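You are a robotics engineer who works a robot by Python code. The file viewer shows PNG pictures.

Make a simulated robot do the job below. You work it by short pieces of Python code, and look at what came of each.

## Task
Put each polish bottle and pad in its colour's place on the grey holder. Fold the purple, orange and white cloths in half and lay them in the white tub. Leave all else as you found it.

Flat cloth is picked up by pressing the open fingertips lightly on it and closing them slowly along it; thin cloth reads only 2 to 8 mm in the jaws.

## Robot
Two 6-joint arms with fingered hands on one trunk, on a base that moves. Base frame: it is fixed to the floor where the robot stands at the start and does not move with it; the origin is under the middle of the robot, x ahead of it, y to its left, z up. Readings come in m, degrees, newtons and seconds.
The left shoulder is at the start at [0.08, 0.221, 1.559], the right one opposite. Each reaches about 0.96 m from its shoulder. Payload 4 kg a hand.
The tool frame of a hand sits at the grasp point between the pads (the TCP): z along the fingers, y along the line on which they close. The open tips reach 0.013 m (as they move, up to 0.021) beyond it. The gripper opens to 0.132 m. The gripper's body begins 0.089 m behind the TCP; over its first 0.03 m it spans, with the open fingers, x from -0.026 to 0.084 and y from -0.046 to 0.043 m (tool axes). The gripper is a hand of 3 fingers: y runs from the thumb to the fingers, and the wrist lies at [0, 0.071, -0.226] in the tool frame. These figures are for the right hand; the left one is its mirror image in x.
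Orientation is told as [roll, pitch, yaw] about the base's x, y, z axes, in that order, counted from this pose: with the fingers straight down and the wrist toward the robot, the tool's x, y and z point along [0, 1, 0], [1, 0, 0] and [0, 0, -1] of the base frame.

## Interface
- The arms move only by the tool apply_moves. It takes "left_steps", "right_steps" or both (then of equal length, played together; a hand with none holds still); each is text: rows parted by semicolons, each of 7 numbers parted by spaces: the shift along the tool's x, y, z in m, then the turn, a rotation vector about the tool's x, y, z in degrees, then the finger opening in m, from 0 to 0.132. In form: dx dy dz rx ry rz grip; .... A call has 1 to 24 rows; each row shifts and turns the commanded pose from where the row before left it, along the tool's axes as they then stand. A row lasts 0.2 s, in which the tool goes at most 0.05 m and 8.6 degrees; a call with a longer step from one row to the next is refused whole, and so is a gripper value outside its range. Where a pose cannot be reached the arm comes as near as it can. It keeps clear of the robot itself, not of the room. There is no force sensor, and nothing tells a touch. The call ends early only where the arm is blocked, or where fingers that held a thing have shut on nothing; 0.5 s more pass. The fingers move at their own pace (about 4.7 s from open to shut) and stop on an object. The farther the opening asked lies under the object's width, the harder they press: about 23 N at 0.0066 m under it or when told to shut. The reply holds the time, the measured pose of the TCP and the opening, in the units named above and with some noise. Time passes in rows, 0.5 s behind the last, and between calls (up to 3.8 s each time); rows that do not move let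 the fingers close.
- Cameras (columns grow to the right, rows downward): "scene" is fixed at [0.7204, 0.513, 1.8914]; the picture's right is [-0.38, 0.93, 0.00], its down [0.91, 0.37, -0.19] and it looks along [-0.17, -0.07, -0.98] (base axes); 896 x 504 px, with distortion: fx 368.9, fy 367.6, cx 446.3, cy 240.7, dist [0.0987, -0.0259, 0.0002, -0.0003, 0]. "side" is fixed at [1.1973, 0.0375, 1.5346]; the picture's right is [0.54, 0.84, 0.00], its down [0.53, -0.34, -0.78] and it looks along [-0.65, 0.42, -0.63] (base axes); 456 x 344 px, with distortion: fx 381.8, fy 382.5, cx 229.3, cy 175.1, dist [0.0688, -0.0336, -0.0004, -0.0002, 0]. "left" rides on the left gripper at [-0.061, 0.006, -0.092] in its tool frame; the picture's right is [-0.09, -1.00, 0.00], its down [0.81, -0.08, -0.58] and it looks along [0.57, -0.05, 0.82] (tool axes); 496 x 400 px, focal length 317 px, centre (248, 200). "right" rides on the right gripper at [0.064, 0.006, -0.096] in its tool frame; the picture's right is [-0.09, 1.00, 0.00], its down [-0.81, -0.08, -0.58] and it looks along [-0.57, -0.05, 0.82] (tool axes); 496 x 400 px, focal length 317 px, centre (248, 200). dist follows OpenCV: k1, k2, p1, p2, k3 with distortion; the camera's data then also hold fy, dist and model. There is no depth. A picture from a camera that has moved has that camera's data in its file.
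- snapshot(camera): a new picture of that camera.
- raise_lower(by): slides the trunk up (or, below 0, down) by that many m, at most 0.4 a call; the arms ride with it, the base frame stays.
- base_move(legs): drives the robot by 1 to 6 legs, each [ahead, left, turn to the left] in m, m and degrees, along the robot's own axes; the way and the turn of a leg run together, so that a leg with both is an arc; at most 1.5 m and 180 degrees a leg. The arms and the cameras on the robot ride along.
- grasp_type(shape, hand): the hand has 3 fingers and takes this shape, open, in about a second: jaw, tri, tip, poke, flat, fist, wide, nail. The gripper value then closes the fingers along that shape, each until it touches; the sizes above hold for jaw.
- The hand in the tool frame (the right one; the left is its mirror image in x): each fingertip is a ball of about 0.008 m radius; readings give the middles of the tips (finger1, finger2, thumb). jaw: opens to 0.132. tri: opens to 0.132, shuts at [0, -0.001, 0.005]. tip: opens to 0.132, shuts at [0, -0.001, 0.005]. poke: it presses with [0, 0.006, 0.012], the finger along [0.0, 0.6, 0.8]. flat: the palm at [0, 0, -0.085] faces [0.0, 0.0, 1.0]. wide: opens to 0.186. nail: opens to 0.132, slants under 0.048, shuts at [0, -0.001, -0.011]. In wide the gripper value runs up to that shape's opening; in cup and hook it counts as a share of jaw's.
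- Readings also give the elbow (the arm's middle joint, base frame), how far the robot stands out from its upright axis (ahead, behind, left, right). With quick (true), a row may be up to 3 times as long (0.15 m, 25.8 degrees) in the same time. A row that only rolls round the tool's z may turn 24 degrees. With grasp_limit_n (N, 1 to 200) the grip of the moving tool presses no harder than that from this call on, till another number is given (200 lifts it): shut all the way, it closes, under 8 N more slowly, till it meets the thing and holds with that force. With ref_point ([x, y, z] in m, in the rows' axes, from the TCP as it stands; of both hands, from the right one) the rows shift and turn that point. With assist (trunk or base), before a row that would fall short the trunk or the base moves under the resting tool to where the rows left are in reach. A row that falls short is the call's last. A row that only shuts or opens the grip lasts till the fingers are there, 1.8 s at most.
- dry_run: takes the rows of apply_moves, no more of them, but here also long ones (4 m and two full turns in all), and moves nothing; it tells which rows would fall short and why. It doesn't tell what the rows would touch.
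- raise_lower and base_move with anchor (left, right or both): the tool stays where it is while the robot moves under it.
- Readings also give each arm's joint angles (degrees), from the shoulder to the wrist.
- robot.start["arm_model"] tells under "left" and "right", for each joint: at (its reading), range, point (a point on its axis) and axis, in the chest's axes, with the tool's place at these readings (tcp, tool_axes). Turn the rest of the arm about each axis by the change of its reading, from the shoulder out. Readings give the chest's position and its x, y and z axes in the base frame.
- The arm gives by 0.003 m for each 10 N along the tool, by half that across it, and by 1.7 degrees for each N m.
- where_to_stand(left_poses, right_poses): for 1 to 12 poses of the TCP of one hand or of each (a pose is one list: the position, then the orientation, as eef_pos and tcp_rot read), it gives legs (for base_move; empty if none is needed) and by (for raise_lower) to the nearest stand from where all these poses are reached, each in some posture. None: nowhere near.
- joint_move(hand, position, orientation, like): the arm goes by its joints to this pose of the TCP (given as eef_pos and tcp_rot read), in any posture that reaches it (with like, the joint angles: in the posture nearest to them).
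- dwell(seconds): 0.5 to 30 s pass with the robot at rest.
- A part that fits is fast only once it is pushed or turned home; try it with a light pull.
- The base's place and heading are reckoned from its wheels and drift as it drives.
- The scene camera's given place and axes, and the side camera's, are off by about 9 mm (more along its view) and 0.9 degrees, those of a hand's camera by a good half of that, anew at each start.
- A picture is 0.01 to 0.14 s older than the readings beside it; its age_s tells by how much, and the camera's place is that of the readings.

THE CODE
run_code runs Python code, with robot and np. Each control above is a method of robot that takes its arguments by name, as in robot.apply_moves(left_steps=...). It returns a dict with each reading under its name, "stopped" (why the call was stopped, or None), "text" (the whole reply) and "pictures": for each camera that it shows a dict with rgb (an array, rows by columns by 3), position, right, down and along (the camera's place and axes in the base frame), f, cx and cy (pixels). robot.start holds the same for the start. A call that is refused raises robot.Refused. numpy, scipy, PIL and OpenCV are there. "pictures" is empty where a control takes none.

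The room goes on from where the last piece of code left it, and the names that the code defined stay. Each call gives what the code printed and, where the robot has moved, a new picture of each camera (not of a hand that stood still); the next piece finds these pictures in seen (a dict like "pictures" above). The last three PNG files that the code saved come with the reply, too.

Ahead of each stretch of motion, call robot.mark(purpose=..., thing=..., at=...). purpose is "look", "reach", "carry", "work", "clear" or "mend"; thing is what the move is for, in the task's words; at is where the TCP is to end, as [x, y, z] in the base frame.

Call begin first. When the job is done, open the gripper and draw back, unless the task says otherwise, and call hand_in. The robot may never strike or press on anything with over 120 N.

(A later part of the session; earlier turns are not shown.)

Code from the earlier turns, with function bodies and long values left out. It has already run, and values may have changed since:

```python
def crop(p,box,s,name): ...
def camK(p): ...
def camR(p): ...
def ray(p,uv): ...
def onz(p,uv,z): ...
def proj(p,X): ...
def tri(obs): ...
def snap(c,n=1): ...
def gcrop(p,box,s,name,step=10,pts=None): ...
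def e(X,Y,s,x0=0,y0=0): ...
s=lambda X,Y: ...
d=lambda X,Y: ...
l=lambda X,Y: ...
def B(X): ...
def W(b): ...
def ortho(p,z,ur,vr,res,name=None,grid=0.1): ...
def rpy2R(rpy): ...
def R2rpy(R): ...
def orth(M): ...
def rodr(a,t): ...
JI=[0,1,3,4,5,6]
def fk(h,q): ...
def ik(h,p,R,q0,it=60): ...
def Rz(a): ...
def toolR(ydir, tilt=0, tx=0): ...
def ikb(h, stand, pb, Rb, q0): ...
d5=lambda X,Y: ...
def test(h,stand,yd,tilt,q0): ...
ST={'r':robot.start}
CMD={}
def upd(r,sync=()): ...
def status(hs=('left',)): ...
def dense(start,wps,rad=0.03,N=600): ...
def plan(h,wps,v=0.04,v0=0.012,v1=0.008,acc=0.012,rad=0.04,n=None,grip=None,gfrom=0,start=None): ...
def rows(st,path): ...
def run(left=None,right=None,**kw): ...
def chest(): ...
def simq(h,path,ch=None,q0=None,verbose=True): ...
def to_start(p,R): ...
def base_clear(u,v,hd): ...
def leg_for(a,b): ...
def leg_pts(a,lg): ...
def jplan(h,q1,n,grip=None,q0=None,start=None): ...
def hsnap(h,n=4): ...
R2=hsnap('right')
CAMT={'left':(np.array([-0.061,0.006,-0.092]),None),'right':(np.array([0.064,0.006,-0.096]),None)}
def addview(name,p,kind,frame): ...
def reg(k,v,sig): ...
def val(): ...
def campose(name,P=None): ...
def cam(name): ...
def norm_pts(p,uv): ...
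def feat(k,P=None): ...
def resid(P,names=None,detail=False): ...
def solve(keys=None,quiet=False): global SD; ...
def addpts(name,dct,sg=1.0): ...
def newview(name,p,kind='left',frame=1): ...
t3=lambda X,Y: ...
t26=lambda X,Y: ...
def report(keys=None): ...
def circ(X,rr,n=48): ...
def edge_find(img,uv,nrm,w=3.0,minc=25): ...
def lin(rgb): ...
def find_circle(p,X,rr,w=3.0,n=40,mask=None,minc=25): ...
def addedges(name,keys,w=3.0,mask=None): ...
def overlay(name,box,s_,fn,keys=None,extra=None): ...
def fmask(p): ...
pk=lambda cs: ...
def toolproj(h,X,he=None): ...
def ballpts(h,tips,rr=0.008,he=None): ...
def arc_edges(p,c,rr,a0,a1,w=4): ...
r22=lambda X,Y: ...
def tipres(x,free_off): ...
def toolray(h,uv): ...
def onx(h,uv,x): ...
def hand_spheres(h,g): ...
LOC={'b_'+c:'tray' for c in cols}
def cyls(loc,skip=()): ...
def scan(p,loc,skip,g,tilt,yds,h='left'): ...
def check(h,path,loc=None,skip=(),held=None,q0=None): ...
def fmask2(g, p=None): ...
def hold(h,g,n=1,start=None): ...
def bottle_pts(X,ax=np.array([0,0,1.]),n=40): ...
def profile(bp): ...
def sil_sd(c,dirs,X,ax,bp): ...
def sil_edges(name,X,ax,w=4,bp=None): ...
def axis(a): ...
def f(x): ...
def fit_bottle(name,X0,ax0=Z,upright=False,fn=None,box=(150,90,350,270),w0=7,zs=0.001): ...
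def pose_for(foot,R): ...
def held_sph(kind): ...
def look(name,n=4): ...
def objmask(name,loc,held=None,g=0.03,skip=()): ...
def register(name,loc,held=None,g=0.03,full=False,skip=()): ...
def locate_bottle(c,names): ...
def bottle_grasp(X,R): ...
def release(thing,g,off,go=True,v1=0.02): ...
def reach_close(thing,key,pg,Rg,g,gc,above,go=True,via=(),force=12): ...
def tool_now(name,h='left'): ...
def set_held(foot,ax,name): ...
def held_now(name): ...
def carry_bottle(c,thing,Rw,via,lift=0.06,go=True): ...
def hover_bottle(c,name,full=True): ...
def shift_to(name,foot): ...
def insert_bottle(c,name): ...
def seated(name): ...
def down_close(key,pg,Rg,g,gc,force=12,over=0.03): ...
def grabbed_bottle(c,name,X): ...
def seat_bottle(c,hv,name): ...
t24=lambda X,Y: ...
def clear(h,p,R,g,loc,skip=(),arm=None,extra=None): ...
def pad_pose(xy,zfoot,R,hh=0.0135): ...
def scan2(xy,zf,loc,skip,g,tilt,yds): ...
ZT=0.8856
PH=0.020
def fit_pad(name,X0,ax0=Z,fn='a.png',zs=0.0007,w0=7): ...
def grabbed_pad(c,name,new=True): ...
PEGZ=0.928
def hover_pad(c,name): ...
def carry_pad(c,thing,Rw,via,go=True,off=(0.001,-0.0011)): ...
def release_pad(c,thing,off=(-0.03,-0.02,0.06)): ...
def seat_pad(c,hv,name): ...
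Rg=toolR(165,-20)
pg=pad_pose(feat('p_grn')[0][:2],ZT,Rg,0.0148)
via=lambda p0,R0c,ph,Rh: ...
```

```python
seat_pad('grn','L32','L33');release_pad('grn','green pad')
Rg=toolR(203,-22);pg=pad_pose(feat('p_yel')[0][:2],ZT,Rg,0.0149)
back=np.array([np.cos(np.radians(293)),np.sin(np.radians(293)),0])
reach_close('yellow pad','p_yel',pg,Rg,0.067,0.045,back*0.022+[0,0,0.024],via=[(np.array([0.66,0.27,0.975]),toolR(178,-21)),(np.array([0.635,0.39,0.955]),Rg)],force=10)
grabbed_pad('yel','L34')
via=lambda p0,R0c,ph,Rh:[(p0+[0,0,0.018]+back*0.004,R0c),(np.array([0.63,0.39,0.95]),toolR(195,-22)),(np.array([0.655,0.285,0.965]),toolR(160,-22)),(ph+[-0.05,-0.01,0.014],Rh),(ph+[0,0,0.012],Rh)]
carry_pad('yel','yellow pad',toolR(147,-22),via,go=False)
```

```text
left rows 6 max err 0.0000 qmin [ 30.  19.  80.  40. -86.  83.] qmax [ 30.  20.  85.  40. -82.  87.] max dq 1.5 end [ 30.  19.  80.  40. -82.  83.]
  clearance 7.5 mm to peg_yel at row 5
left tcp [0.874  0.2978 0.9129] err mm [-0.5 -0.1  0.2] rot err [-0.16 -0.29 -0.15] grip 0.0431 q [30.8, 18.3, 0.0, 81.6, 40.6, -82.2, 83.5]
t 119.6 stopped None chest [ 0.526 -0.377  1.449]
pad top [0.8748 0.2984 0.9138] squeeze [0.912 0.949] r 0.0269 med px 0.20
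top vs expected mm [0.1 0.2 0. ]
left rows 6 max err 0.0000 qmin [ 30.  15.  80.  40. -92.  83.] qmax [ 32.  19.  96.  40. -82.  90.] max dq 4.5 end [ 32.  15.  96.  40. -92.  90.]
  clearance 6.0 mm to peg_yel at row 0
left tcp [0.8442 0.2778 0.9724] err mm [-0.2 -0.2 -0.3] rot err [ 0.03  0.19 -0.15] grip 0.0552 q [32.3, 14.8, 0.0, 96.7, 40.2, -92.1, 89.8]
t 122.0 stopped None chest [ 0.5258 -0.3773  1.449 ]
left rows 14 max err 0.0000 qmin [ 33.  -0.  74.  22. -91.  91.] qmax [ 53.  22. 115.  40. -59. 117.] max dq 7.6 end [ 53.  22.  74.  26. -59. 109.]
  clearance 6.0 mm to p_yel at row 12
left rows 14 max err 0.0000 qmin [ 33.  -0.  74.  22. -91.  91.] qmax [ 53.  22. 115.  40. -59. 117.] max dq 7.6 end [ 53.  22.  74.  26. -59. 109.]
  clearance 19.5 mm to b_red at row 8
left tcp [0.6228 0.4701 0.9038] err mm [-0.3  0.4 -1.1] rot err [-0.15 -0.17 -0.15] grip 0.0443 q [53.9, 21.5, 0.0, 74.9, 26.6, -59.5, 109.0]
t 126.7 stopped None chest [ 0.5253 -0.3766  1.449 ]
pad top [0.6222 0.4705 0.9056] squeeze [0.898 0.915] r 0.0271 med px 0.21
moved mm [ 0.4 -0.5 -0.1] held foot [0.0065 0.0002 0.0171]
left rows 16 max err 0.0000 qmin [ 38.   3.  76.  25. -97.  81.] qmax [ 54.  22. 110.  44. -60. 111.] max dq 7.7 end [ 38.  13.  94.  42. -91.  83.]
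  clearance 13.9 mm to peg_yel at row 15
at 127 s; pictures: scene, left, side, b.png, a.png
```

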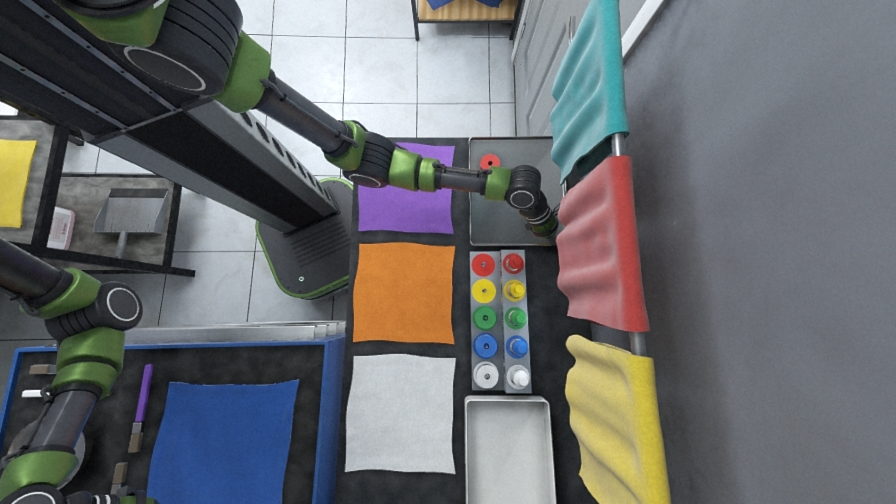

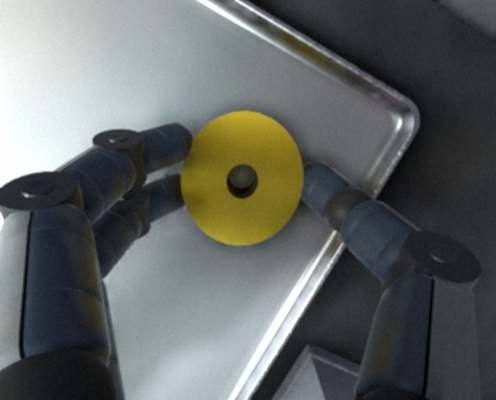

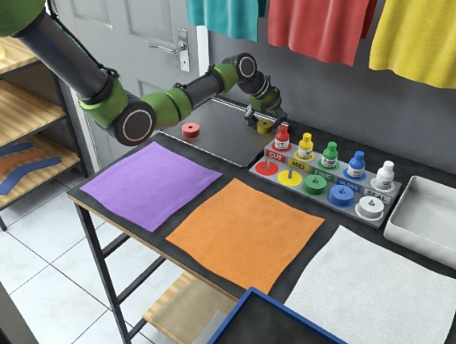

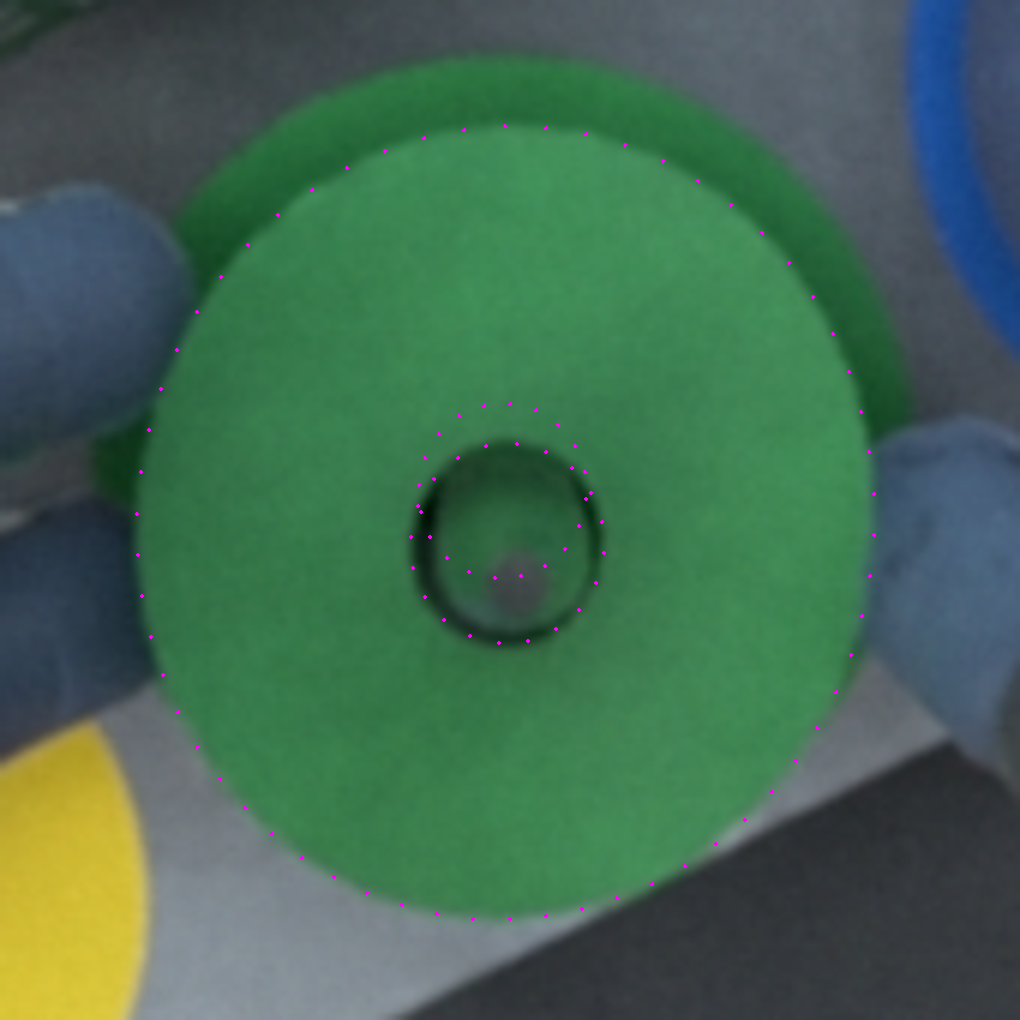

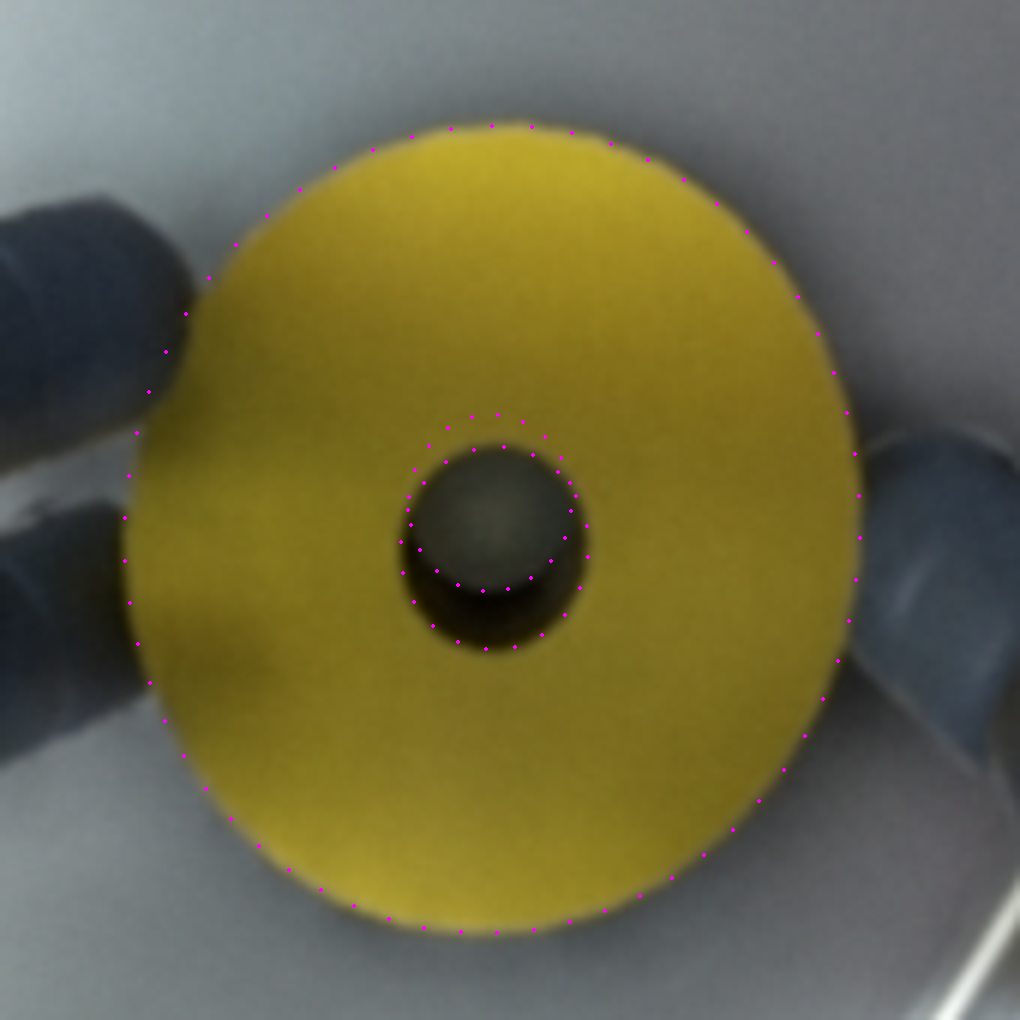

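```python
carry_pad('yel','yellow pad',toolR(147,-22),via)
hover_pad('yel','L35')
```

```text
left rows 16 max err 0.0000 qmin [ 38.   3.  76.  25. -97.  81.] qmax [ 54.  22. 110.  44. -60. 111.] max dq 7.7 end [ 38.  13.  94.  42. -91.  83.]
  clearance 13.9 mm to peg_yel at row 15
left tcp [0.8051 0.2971 0.951 ] err mm [-0.4 -0.3 -0.2] rot err [ 0.1  -0.17  0.15] grip 0.044 q [37.9, 12.5, 0.0, 95.7, 42.3, -91.3, 82.6]
t 130.5 stopped None chest [ 0.5256 -0.3772  1.449 ]
L35 n 44 med |px| 0.06 view shift mm [-0.52  1.13 -0.11] deg [0.04 0.01 0.02]
pad top [0.8051 0.2989 0.9528] squeeze [0.906 0.924] r 0.0268 med px 0.28
foot [0.8051 0.2989 0.9328] peg [0.8045 0.2989 0.892 ] off mm [-0.6 -0. ] slip mm [ 0.6 -0.1  0. ]
at 130 s; pictures: scene, left, side, a.png
```

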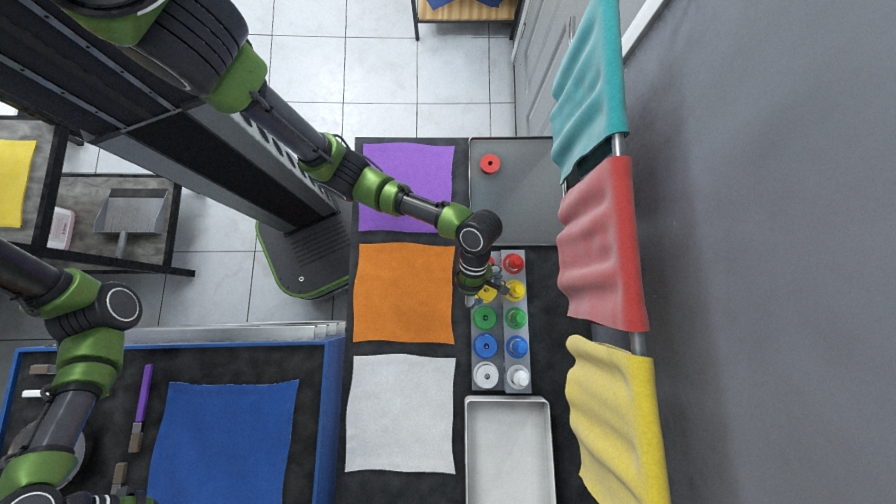

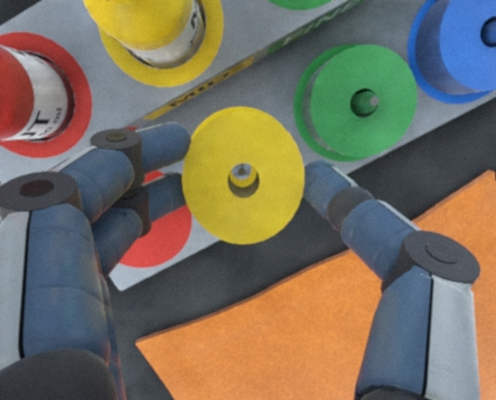

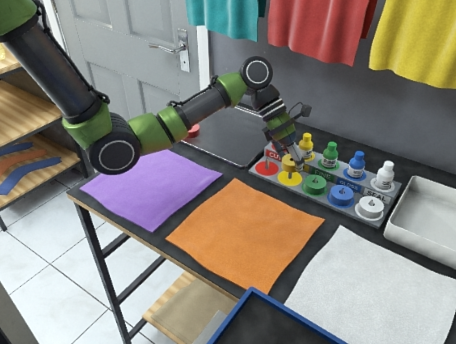

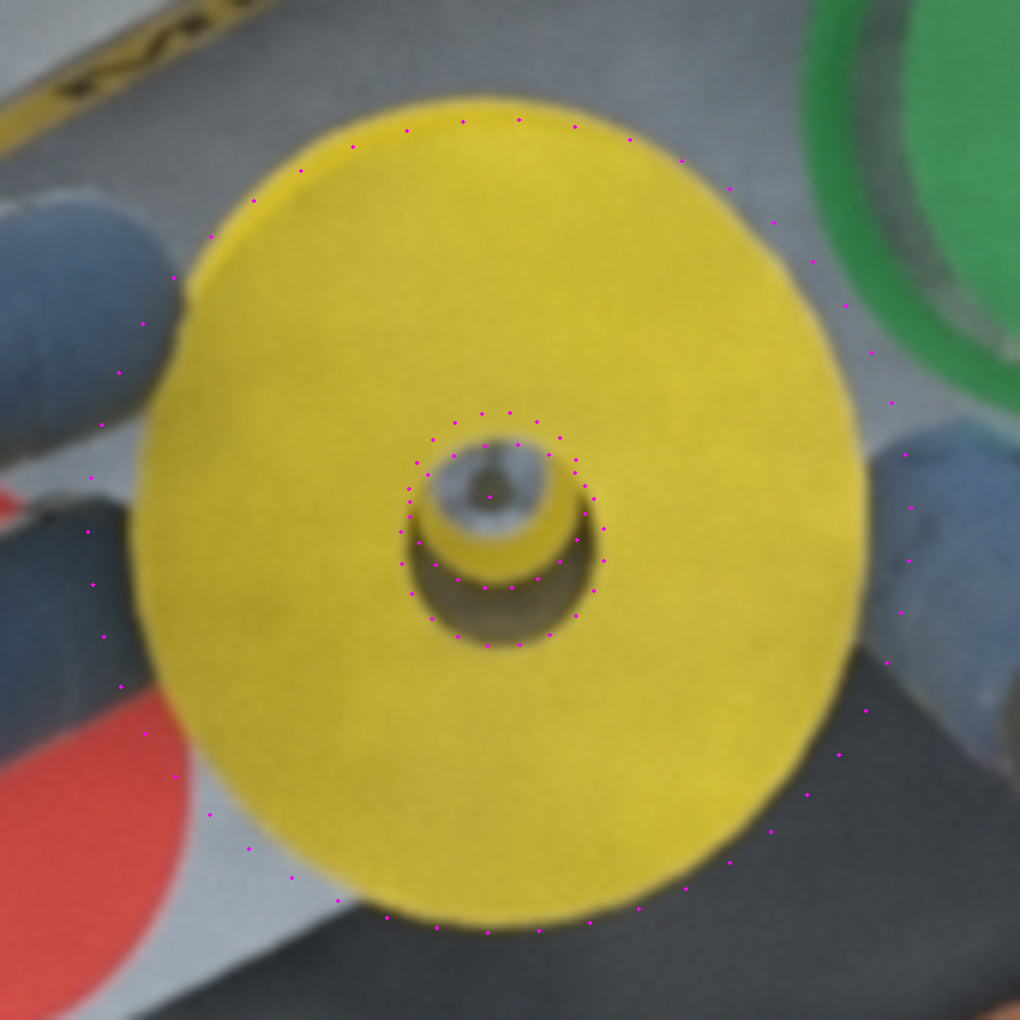

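```python
seat_pad('yel','L35','L36');release_pad('yel','yellow pad')
Rg=toolR(180,-20);pg=pad_pose(feat('p_red')[0][:2],ZT,Rg,0.0149)
reach_close('red pad','p_red',pg,Rg,0.067,0.045,np.array([0.004,-0.004,0.05]),via=[(np.array([0.62,0.285,0.972]),toolR(163,-21))],force=10)
grabbed_pad('red','L37')
via=lambda p0,R0c,ph,Rh:[(p0+[0.003,0,0.042],R0c),(ph+[-0.06,-0.005,0.014],Rh),(ph+[0,0,0.012],Rh)]
carry_pad('red','red pad',toolR(149,-20),via,go=False,off=(0.0006,-0.0011))
```

```text
left rows 6 max err 0.0000 qmin [ 38.  12.  89.  42. -91.  78.] qmax [ 38.  13.  94.  42. -86.  82.] max dq 1.4 end [ 38.  12.  89.  42. -86.  78.]
  clearance 5.8 mm to peg_red at row 5
left tcp [0.8048 0.2967 0.9119] err mm [-0.1 -0.6  0.5] rot err [ 0.22 -0.17  0.05] grip 0.044 q [37.9, 11.5, 0.0, 90.3, 42.4, -86.6, 78.3]
t 132.0 stopped None chest [ 0.5256 -0.3774  1.4491]
pad top [0.8054 0.2974 0.9138] squeeze [0.911 0.933] r 0.0268 med px 0.32
top vs expected mm [0.  0.1 0. ]
left rows 6 max err 0.0000 qmin [ 38.   9.  89.  42. -96.  78.] qmax [ 40.  13. 103.  43. -86.  84.] max dq 4.1 end [ 40.   9. 103.  43. -96.  84.]
  clearance 4.6 mm to peg_red at row 0
left tcp [0.7746 0.2767 0.9709] err mm [-0.3 -0.7 -0.5] rot err [ 0.3  -0.22  0.15] grip 0.0555 q [40.4, 8.6, 0.0, 104.2, 43.3, -96.1, 83.9]
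t 134.3 stopped None chest [ 0.5254 -0.3774  1.449 ]
left rows 13 max err 0.0000 qmin [  42.    2.   99.   43. -101.   73.] qmax [ 81.   8. 112.  45. -96.  85.] max dq 5.1 end [ 81.   4.  99.  44. -96.  73.]
  clearance 6.1 mm to p_red at row 11
left rows 13 max err 0.0000 qmin [  42.    2.   99.   43. -101.   73.] qmax [ 81.   8. 112.  45. -96.  85.] max dq 5.1 end [ 81.   4.  99.  44. -96.  73.]
  clearance 27.9 mm to peg_red at row 0
left tcp [0.4475 0.3179 0.9041] err mm [-0.5 -0.3 -0.8] rot err [-0.1   0.1  -0.15] grip 0.0446 q [81.6, 3.8, 0.0, 99.1, 44.1, -96.3, 72.7]
t 139.1 stopped None chest [ 0.5247 -0.3774  1.449 ]
pad top [0.4476 0.3187 0.9057] squeeze [0.893 0.932] r 0.0274 med px 0.14
moved mm [ 0.3 -1.1 -0. ] held foot [ 0.0059 -0.0004  0.0175]
left rows 13 max err 0.0000 qmin [  45.    4.   99.   43. -104.   74.] qmax [ 81.  10. 107.  45. -97.  82.] max dq 4.6 end [ 45.  10.  99.  43. -97.  81.]
  clearance 14.1 mm to peg_red at row 12
at 139 s; pictures: scene, left, side, b.png, a.png
```

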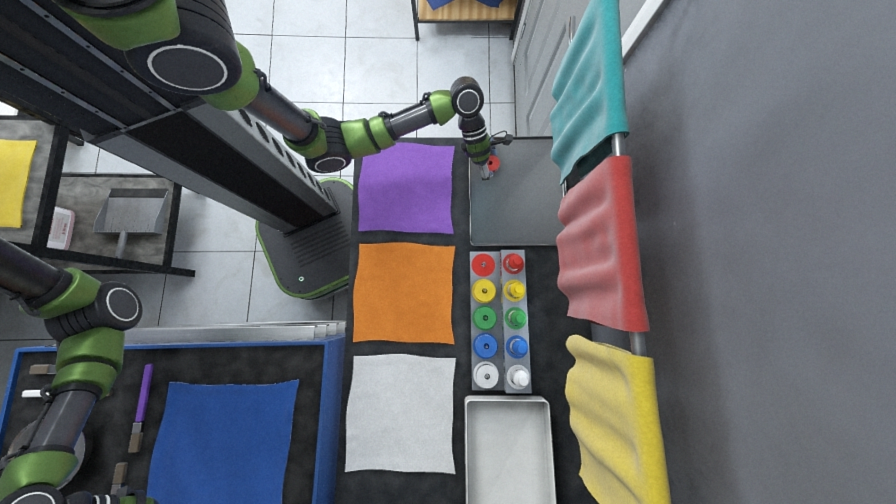

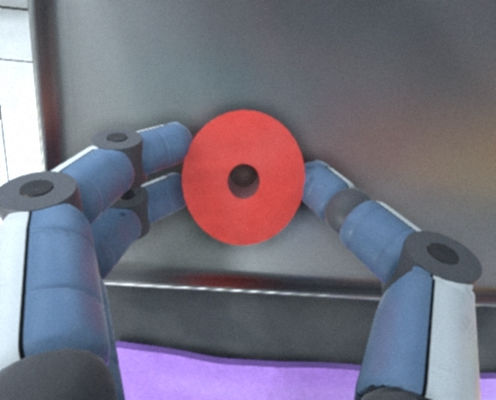

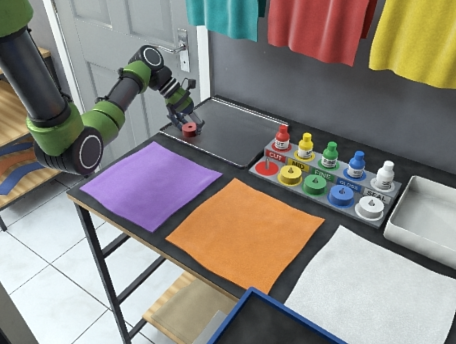

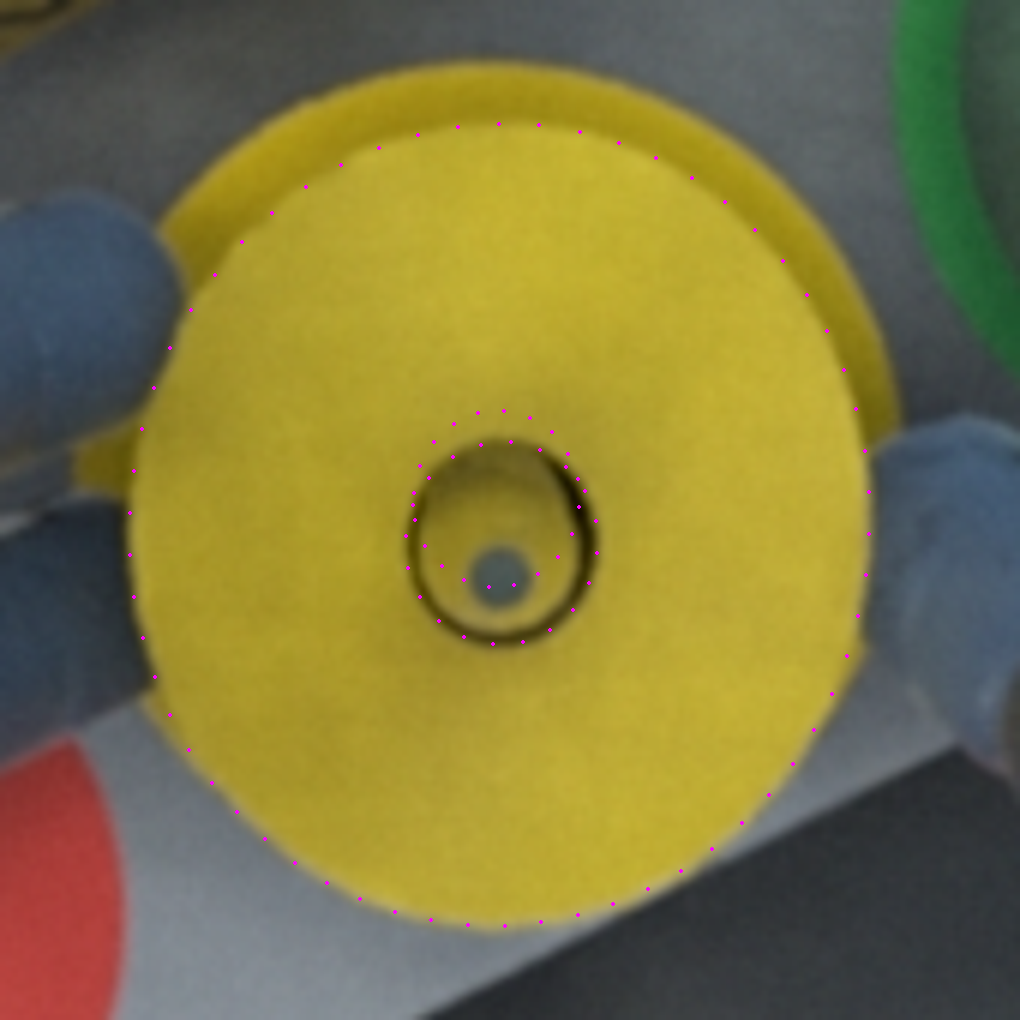

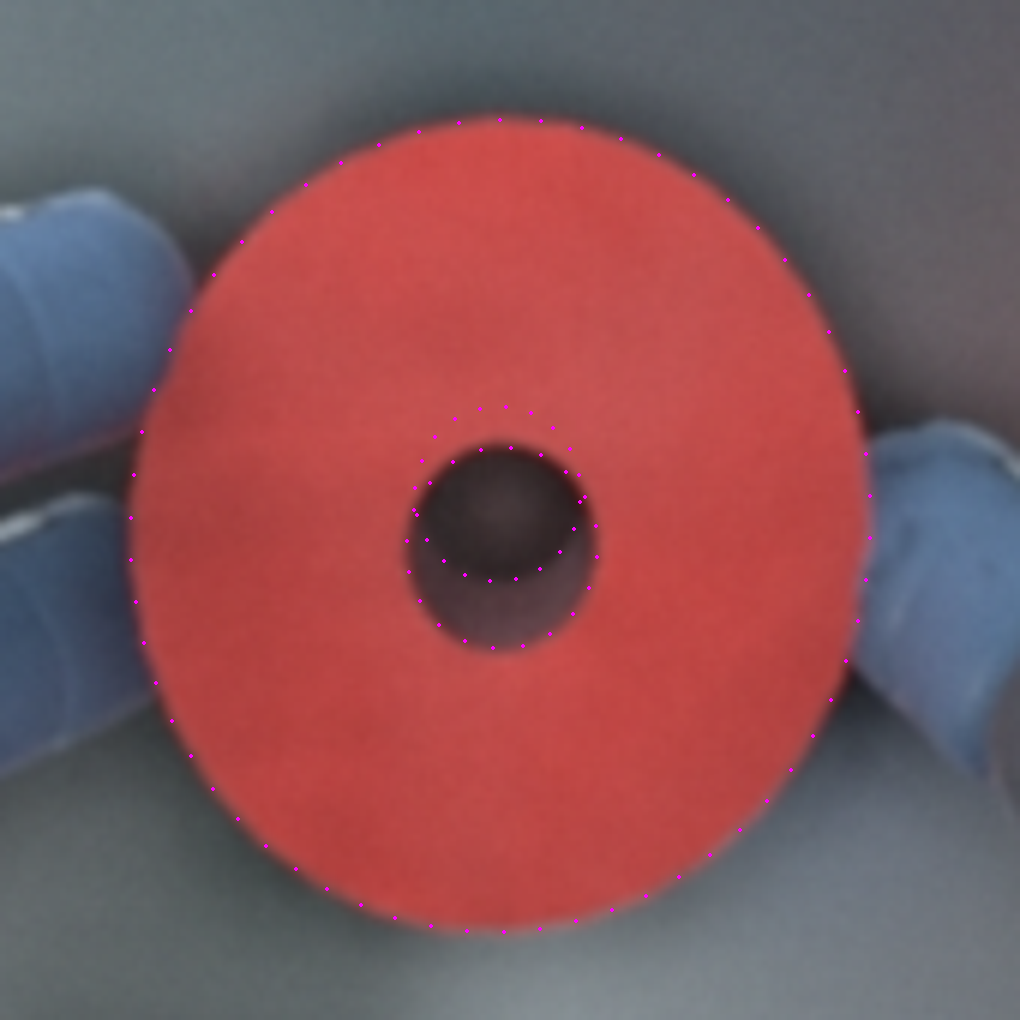

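```python
carry_pad('red','red pad',toolR(149,-20),via,off=(0.0006,-0.0011))
hover_pad('red','L38')
```

```text
left rows 13 max err 0.0000 qmin [  45.    4.   99.   43. -104.   74.] qmax [ 81.  10. 107.  45. -97.  82.] max dq 4.6 end [ 45.  10.  99.  43. -97.  81.]
  clearance 14.1 mm to peg_red at row 12
left tcp [0.7338 0.297  0.9512] err mm [-0.9 -0.2 -0.3] rot err [0.08 0.04 0.15] grip 0.0437 q [45.8, 9.3, 0.0, 100.5, 43.5, -97.8, 80.9]
t 142.2 stopped None chest [ 0.5254 -0.3772  1.449 ]
L38 n 32 med |px| 0.11 view shift mm [-0.26  0.92  0.  ] deg [0.04 0.01 0.02]
pad top [0.7346 0.2988 0.9528] squeeze [0.903 0.929] r 0.0272 med px 0.21
foot [0.7346 0.2988 0.9328] peg [0.7346 0.2984 0.892 ] off mm [ 0.1 -0.4] slip mm [0.7 0.3 0. ]
at 142 s; pictures: scene, left, side, a.png
```

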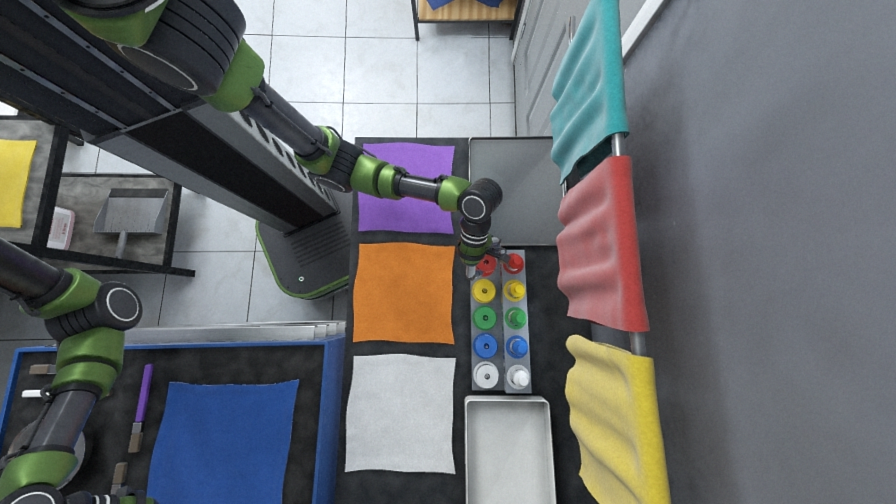

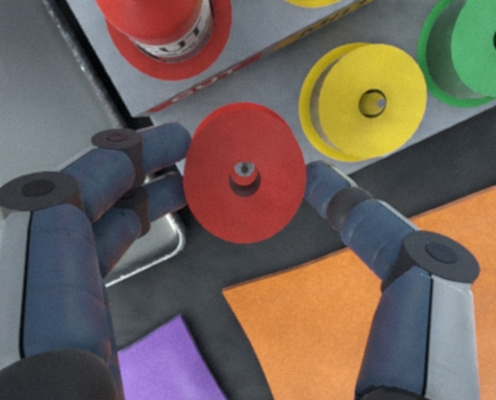

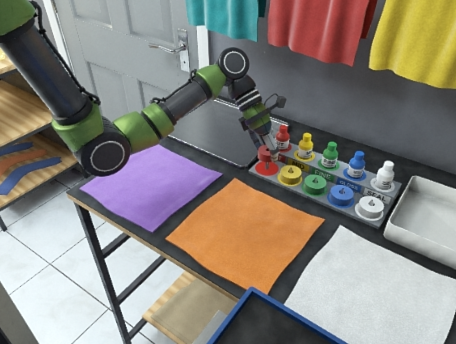

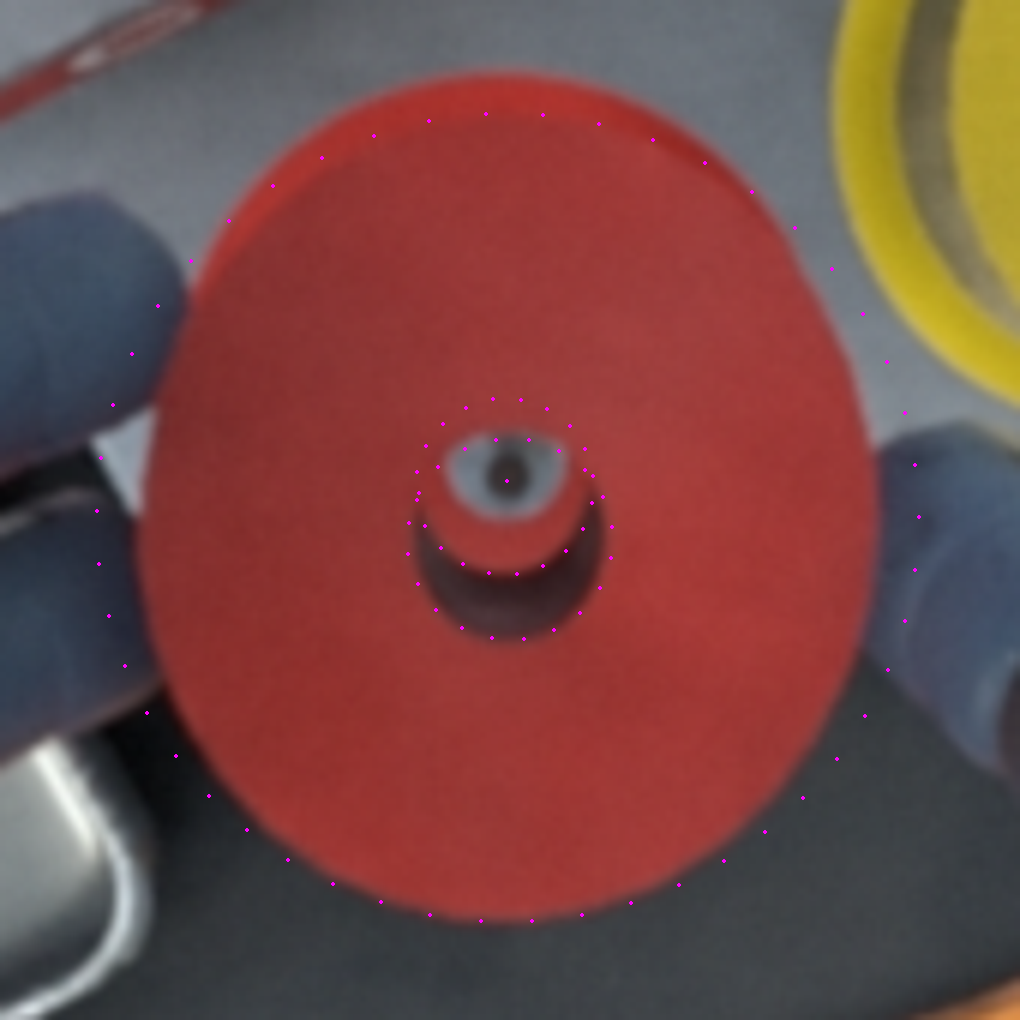

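```python
seat_pad('red','L38','L39');release_pad('red','red pad',off=(-0.015,-0.035,0.06))
S3=snap('scene',6);D4=snap('side',6)
def withimg(name,p): q=cam(name);q['rgb']=p['rgb'];return q
_=ortho(cam('S0'),0.886,(0.3,1.35),(-0.12,0.5),0.0008,'a.png',0.05)
X,rr=tri([(cam('L19'),t24(586,700)),(cam('S0'),s(934,806)),(cam('D0'),d(1170,664))]);print(B(X))
print('R2 view',B(R2['position']))
```

```text
left rows 6 max err 0.0000 qmin [ 45.   9.  94.  43. -97.  76.] qmax [ 45.  10.  99.  44. -93.  80.] max dq 1.4 end [ 45.   9.  94.  43. -93.  76.]
  clearance 8.7 mm to p_yel at row 5
left tcp [0.734  0.2966 0.9113] err mm [-0.7 -0.2 -0.4] rot err [0.18 0.25 0.15] grip 0.0437 q [45.8, 8.2, 0.0, 95.1, 43.1, -93.0, 76.4]
t 143.9 stopped None chest [ 0.5253 -0.3775  1.4491]
pad top [0.7352 0.2976 0.9128] squeeze [0.914 0.936] r 0.0270 med px 0.24
top vs expected mm [ 0.1  0.2 -0. ]
left rows 6 max err 0.0000 qmin [  46.    5.   94.   43. -101.   76.] qmax [ 46.   9. 109.  44. -93.  84.] max dq 4.4 end [  46.    5.  109.   44. -101.   84.]
  clearance 6.3 mm to p_yel at row 0
left tcp [0.7191 0.2612 0.9708] err mm [-0.6 -0.6 -0.9] rot err [0.18 0.25 0.15] grip 0.0558 q [46.2, 4.4, 0.0, 109.9, 44.1, -101.3, 83.8]
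t 146.3 stopped None chest [ 0.5253 -0.3775  1.449 ]
[1.0701 0.2498 0.9331]
R2 view [ 1.2431 -0.2922  1.3159]
at 146 s; pictures: scene, left, side, b.png, a.png
```

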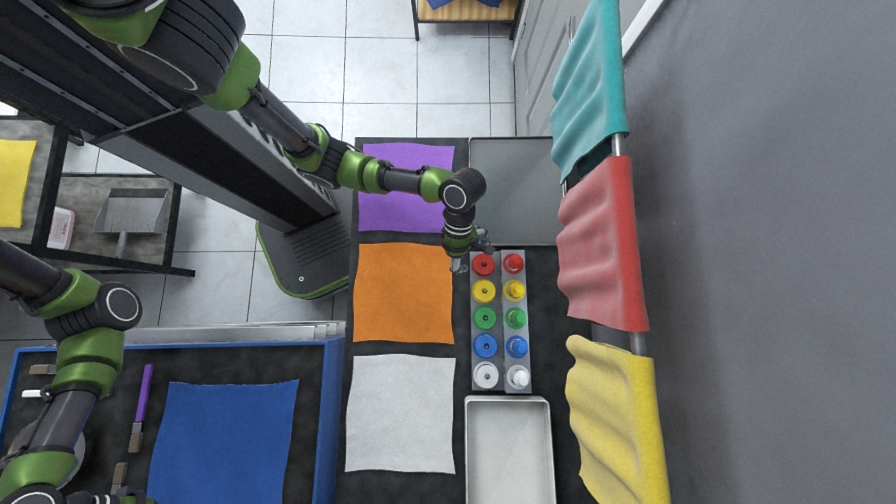

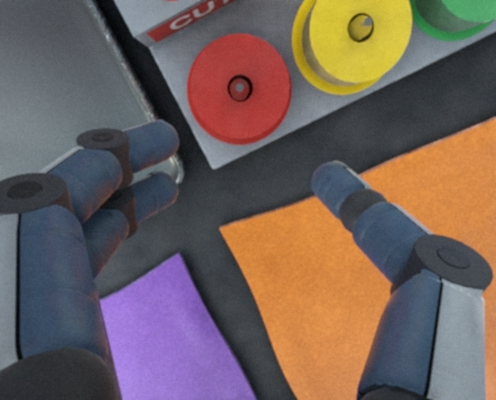

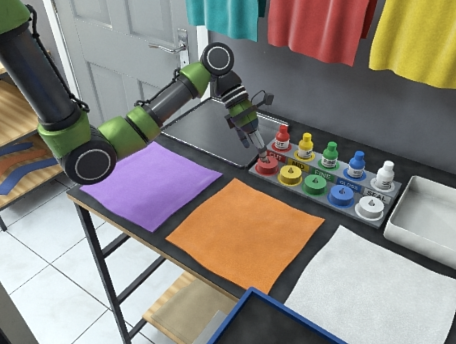

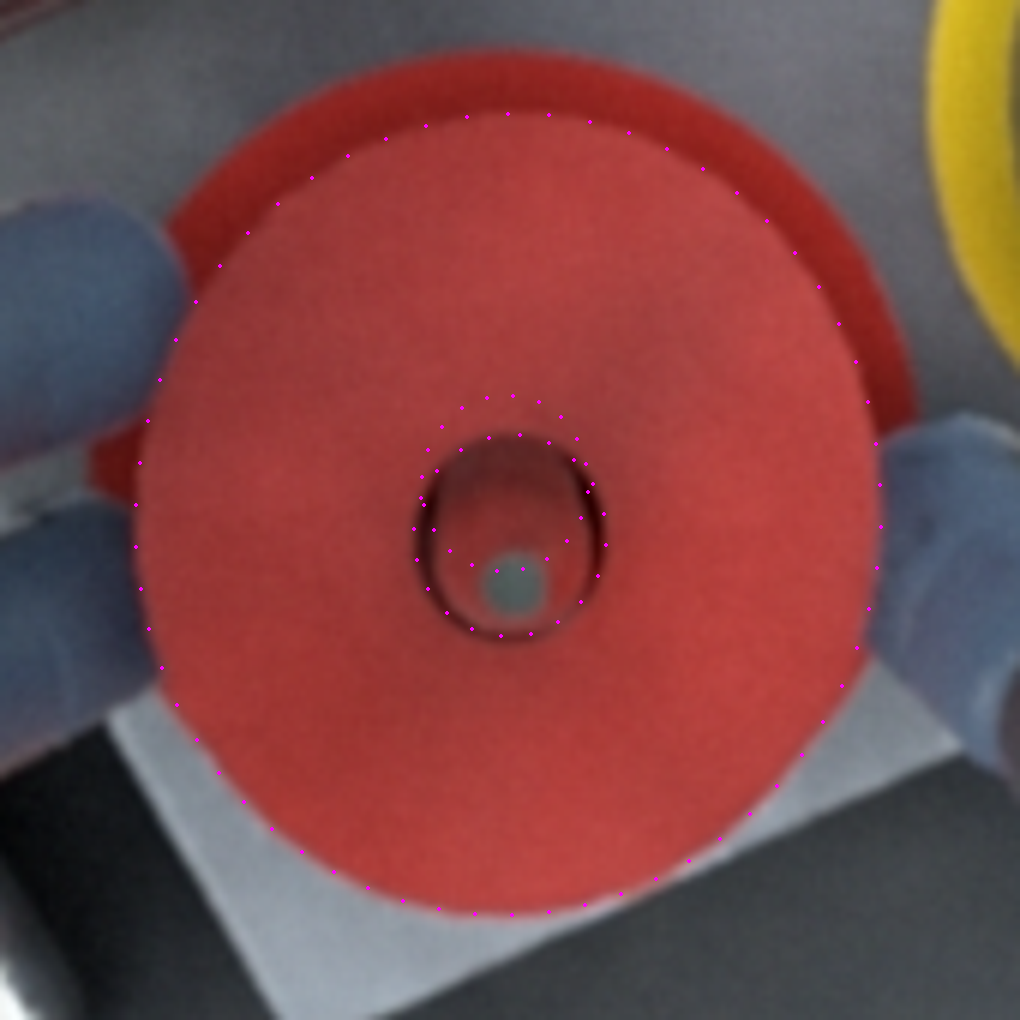

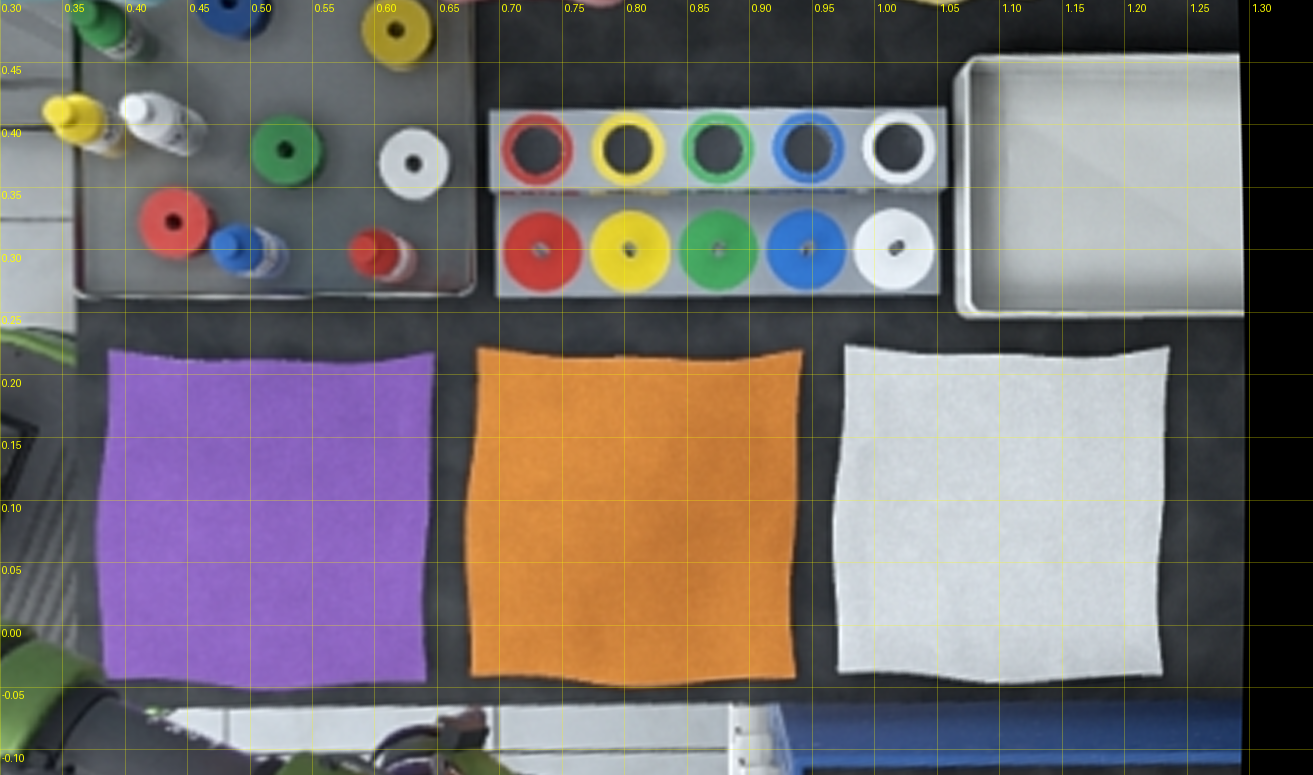

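```python
r=ST['r'];xyh=r['robot x, y, heading'];cur=(*B([xyh[0],xyh[1],0])[:2],xyh[2]-22.45);print(cur)
ST3=(0.598,-0.357,90.0)
way=[cur,(0.54,-0.388,64.0),ST3];LEGS=[leg_for(way[i],way[i+1]) for i in range(2)];print(LEGS)
for i in range(2): print(np.array([base_clear(*x) for x in leg_pts(way[i],LEGS[i])]).min(0))
def from_stand(p,R):
    A=Rz(cur[2]-ST3[2]);return A@(np.array(p)-[ST3[0],ST3[1],0])+[cur[0],cur[1],0],A@R
pl,Rl=from_stand((0.20,0.05,1.12),toolR(262,25));print(pl)
PL=plan('left',[(CMD['left'][0]+[0.0,-0.05,0.06],toolR(160,-10)),(pl,Rl)],v=0.04,v0=0.02,rad=0.06,grip=0.056)
pr,Rr=np.array([1.03,-0.17,1.22]),toolR(-52,70)
PR=plan('right',[(CMD['right'][0]+[-0.10,0.03,0.02],toolR(-80,45)),(pr,Rr)],v=0.04,rad=0.08,grip=0.132,n=len(PL))
a=simq('left',PL);b=simq('right',PR);check('left',PL)
def armsph(h,path,sim):
    o=[]
    for (p,R,g),pts,axs in zip(path,sim[2],sim[3]):
        sp=hand_spheres(h,g);C=np.c_[sp[:,:3]@R.T+p,sp[:,3]]
        ex=[np.r_[pts[5]+axs[5]*t,.045] for t in(-.02,0,.02)]+[np.r_[pts[3]*(1-t)+pts[5]*t,.047] for t in np.linspace(.2,.9,6)]+[np.r_[pts[3],.075]]+[np.r_[pts[3]*(1-t)+pts[1]*t,.06] for t in np.linspace(.2,1,5)]
        o.append(np.r_[C,ex])
    return np.array(o)
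SL,SR=armsph('left',PL,a),armsph('right',PR,b)
print('arm-arm',min((np.linalg.norm(x[:,None,:3]-y[None,:,:3],axis=2)-x[:,None,3]-y[None,:,3]).min() for x,y in zip(SL,SR)))
def boxd(S,lo,hi): return (np.linalg.norm(np.maximum(np.maximum(np.array(lo)-S[...,:3],S[...,:3]-hi),0),axis=-1)-S[...,3])
print('beige',boxd(SR,[1.283,-1,1.15],[1.5,1,2]).min(1).round(3),'cab',boxd(SR,[0.885,-0.8,0],[1.5,-0.075,0.975]).min())
for S in(SL[-1],SR[-1]):
    Sw=np.array([np.c_[(S[:,:3]-[cur[0],cur[1],0])@Rz(x[2]-cur[2]).T+[x[0],x[1],0],S[:,3]] for i in range(2) for x in leg_pts(way[i],LEGS[i])])
    print('sweep: v max',(Sw[...,1]+Sw[...,3]).max(),'z min',(Sw[...,2]-Sw[...,3]).min(),'u',(Sw[...,0]-Sw[...,3]).min(),(Sw[...,0]+Sw[...,3]).max())
# reach at the new stand
st=(*ST3,1.43)
for nm,p,R in[('purple',(0.5125,0.187,0.898),toolR(0)),('orange',(0.808,0.19,0.898),toolR(0)),('white',(1.102,0.192,0.898),toolR(0)),('hang',(0.55,0.15,1.19),toolR(0,80)),('hang',(1.1,0.2,1.19),toolR(-15,80)),('far',(1.35,0.345,1.12),toolR(-20,80)),('far',(1.35,0.345,1.12),toolR(-28,80)),('end',(1.115,0.345,0.95),toolR(0,65)@Rz(-50))]:
    q,er,pts=ikb('right',st,p,R,[10,20,0,90,30,-80,80]);print(nm,q[JI].round(),'%.3f'%er,'wrist',pts[5].round(3),'elbow',pts[3].round(3),R.T.round(2).tolist())
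```

```text
(np.float64(0.5237750946023627), np.float64(-0.38001806572094177), 25.95)
[array([ 0.0059, -0.0174, 38.05  ]), array([ 0.0436, -0.05  , 26.    ])]
[0.0302 0.0299 0.3169]
[0.022  0.0332 0.319 ]
[0.7156 0.156  1.12  ]
left rows 13 max err 0.0049 qmin [  42.    5.  111.   42. -115.   88.] qmax [  46.   15.  123.   52. -102.  169.] max dq 10.2 end [  46.   15.  123.   52. -115.  169.]
right rows 13 max err 0.0000 qmin [-15.  -2. 106.  25. -94.  76.] qmax [  5.  21. 139.  40. -71.  97.] max dq 5.9 end [-15.  -2. 139.  40. -71.  76.]
left rows 13 max err 0.0049 qmin [  42.    5.  111.   42. -115.   88.] qmax [  46.   15.  123.   52. -102.  169.] max dq 10.2 end [  46.   15.  123.   52. -115.  169.]
  clearance 57.2 mm to peg_red at row 0
arm-arm 0.321714393405507
beige [0.017 0.03  0.051 0.079 0.102 0.117 0.132 0.147 0.162 0.174 0.183 0.189 0.192] cab 0.06542638851351991
sweep: v max 0.29290465443133473 z min 1.0219837287243974 u 0.03391942195539914 0.77483915820035
sweep: v max 0.22254388261211996 z min 0.9981569046249672 u 0.5489236505010676 1.090804083960212
purple [-27.  22.  79.  35. -82. 118.] 0.000 wrist [0.583 0.187 1.124] elbow [ 0.739 -0.118  1.097] [[0.0, 1.0, 0.0], [1.0, 0.0, 0.0], [0.0, 0.0, -1.0]]
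orange [   7.   14.   90.   41. -106.   94.] 0.000 wrist [0.879 0.19  1.124] elbow [ 0.835 -0.148  1.076] [[0.0, 1.0, 0.0], [1.0, 0.0, 0.0], [0.0, 0.0, -1.0]]
white [  37.   34.   59.   34. -115.   62.] 0.005 wrist [1.173 0.192 1.124] elbow [ 0.965 -0.082  1.141] [[0.0, 1.0, 0.0], [1.0, 0.0, 0.0], [0.0, 0.0, -1.0]]
hang [-44.  -8. 135.  -6. -45. 101.] 0.000 wrist [ 0.621 -0.072  1.229] elbow [ 0.828 -0.283  1.054] [[0.0, 0.17, 0.98], [1.0, 0.0, 0.0], [0.0, 0.98, -0.17]]
hang [ 50.   6. 119.  75. -83.  44.] 0.000 wrist [ 1.111 -0.033  1.229] elbow [ 0.879 -0.224  1.062] [[0.04, 0.17, 0.98], [0.97, -0.26, 0.0], [0.25, 0.95, -0.17]]
far [ 54.  49.  37.  83. -74.   6.] 0.000 wrist [1.34  0.112 1.159] elbow [ 1.068 -0.09   1.215] [[0.06, 0.16, 0.98], [0.94, -0.34, 0.0], [0.34, 0.93, -0.17]]
far [ 51.  43.  50.  80. -65.  13.] 0.000 wrist [1.308 0.116 1.159] elbow [ 1.039 -0.098  1.181] [[0.08, 0.15, 0.98], [0.88, -0.47, 0.0], [0.46, 0.87, -0.17]]
end [ 38.  28.  64.  39. -84. -14.] 0.000 wrist [1.16  0.163 1.094] elbow [ 0.949 -0.107  1.119] [[-0.77, 0.27, 0.58], [0.64, 0.32, 0.69], [0.0, 0.91, -0.42]]
at 146 s; pictures: none, as the robot has not moved
```

```python
def camat(h,p,R): c,Rc=CAMT[h];return p+R@c,R@Rc[:,2]
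for q in([35,15,0,115,35,-95,150],[40,20,0,108,45,-100,155],[35,20,0,108,55,-105,150]):
    P_=jplan('left',q,14);p,R,_=P_[-1];A=Rz(ST3[2]-cur[2]);p2=A@(p-[cur[0],cur[1],0])+[ST3[0],ST3[1],0];print(q,p2,camat('left',p2,A@R))
PL=jplan('left',[36,20,0,108,50,-103,150],14,grip=0.056)
PR=plan('right',[(CMD['right'][0]+[-0.10,0.03,0.02],toolR(-80,45)),(pr,Rr)],v=0.04,rad=0.08,grip=0.132,n=14)
print(np.array([p[0] for p in PL]));cl,er=check('left',PL);a=simq('left',PL);SL=armsph('left',PL,a)
S=SL[-1];Sw=np.array([np.c_[(S[:,:3]-[cur[0],cur[1],0])@Rz(x[2]-cur[2]).T+[x[0],x[1],0],S[:,3]] for i in range(2) for x in leg_pts(way[i],LEGS[i])])
print('sweep: v max',(Sw[...,1]+Sw[...,3]).max(),'z min',(Sw[...,2]-Sw[...,3]).min(),'u',(Sw[...,0]-Sw[...,3]).min())
```

```text
[35, 15, 0, 115, 35, -95, 150] [0.1718 0.1599 1.0725] (array([0.1012, 0.1575, 1.1574]), array([ 0.6618,  0.019 , -0.7494]))
[40, 20, 0, 108, 45, -100, 155] [0.1624 0.156  1.0836] (array([0.0762, 0.1576, 1.1527]), array([ 0.7983, -0.0168, -0.602 ]))
[35, 20, 0, 108, 55, -105, 150] [0.2273 0.1616 1.0931] (array([0.1413, 0.1856, 1.1581]), array([ 0.7941, -0.2263, -0.564 ]))
[[0.7217 0.2613 0.9738]
 [0.7257 0.26   0.978 ]
 [0.732  0.2578 0.9845]
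 [0.7397 0.2546 0.9926]
 [0.7478 0.2507 1.0013]
 [0.7563 0.2462 1.0104]
 [0.7651 0.2411 1.0201]
 [0.7741 0.2354 1.0303]
 [0.7835 0.2293 1.0412]
 [0.793  0.2226 1.0526]
 [0.8028 0.2156 1.0646]
 [0.8113 0.2092 1.0753]
 [0.8171 0.2048 1.0827]
 [0.82   0.2026 1.0865]]
left rows 14 max err 0.0000 qmin [  36.    6.  107.   44. -103.   85.] qmax [  46.   21.  109.   50. -101.  150.] max dq 5.8 end [  36.   21.  107.   50. -103.  150.]
  clearance 47.4 mm to peg_red at row 0
left rows 14 max err 0.0000 qmin [  36.    6.  107.   44. -103.   85.] qmax [  46.   21.  109.   50. -101.  150.] max dq 5.8 end [  36.   21.  107.   50. -103.  150.]
sweep: v max 0.3662297788916725 z min 1.0368696502879846 u 0.04434459207060763
at 146 s; pictures: none, as the robot has not moved
```

```python
robot.mark(purpose='reach',thing='purple cloth',at=W(pr).tolist())
r=run(left=PL,right=PR)
R3=hsnap('right');newview('R3',R3,'right')
gcrop(R3,(0,0,496,400),2.6,'a.png',step=50)
```

```text
left tcp [0.8192 0.2028 1.0854] err mm [-0.7  0.2 -1.1] rot err [-0.11 -0.11 -0.16] grip 0.0558 q [36.2, 20.1, 0.0, 107.7, 50.6, -103.1, 149.8]
right tcp [ 1.0294 -0.1695  1.2193] err mm [-0.6  0.5 -0.7] rot err [0.16 0.12 0.05] grip 0.1314 q [-14.9, -2.6, 0.0, 139.6, 40.0, -71.1, 76.2]
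t 149.9 stopped None chest [ 0.5246 -0.3771  1.449 ]
at 150 s; pictures: scene, right, left, side, a.png
```

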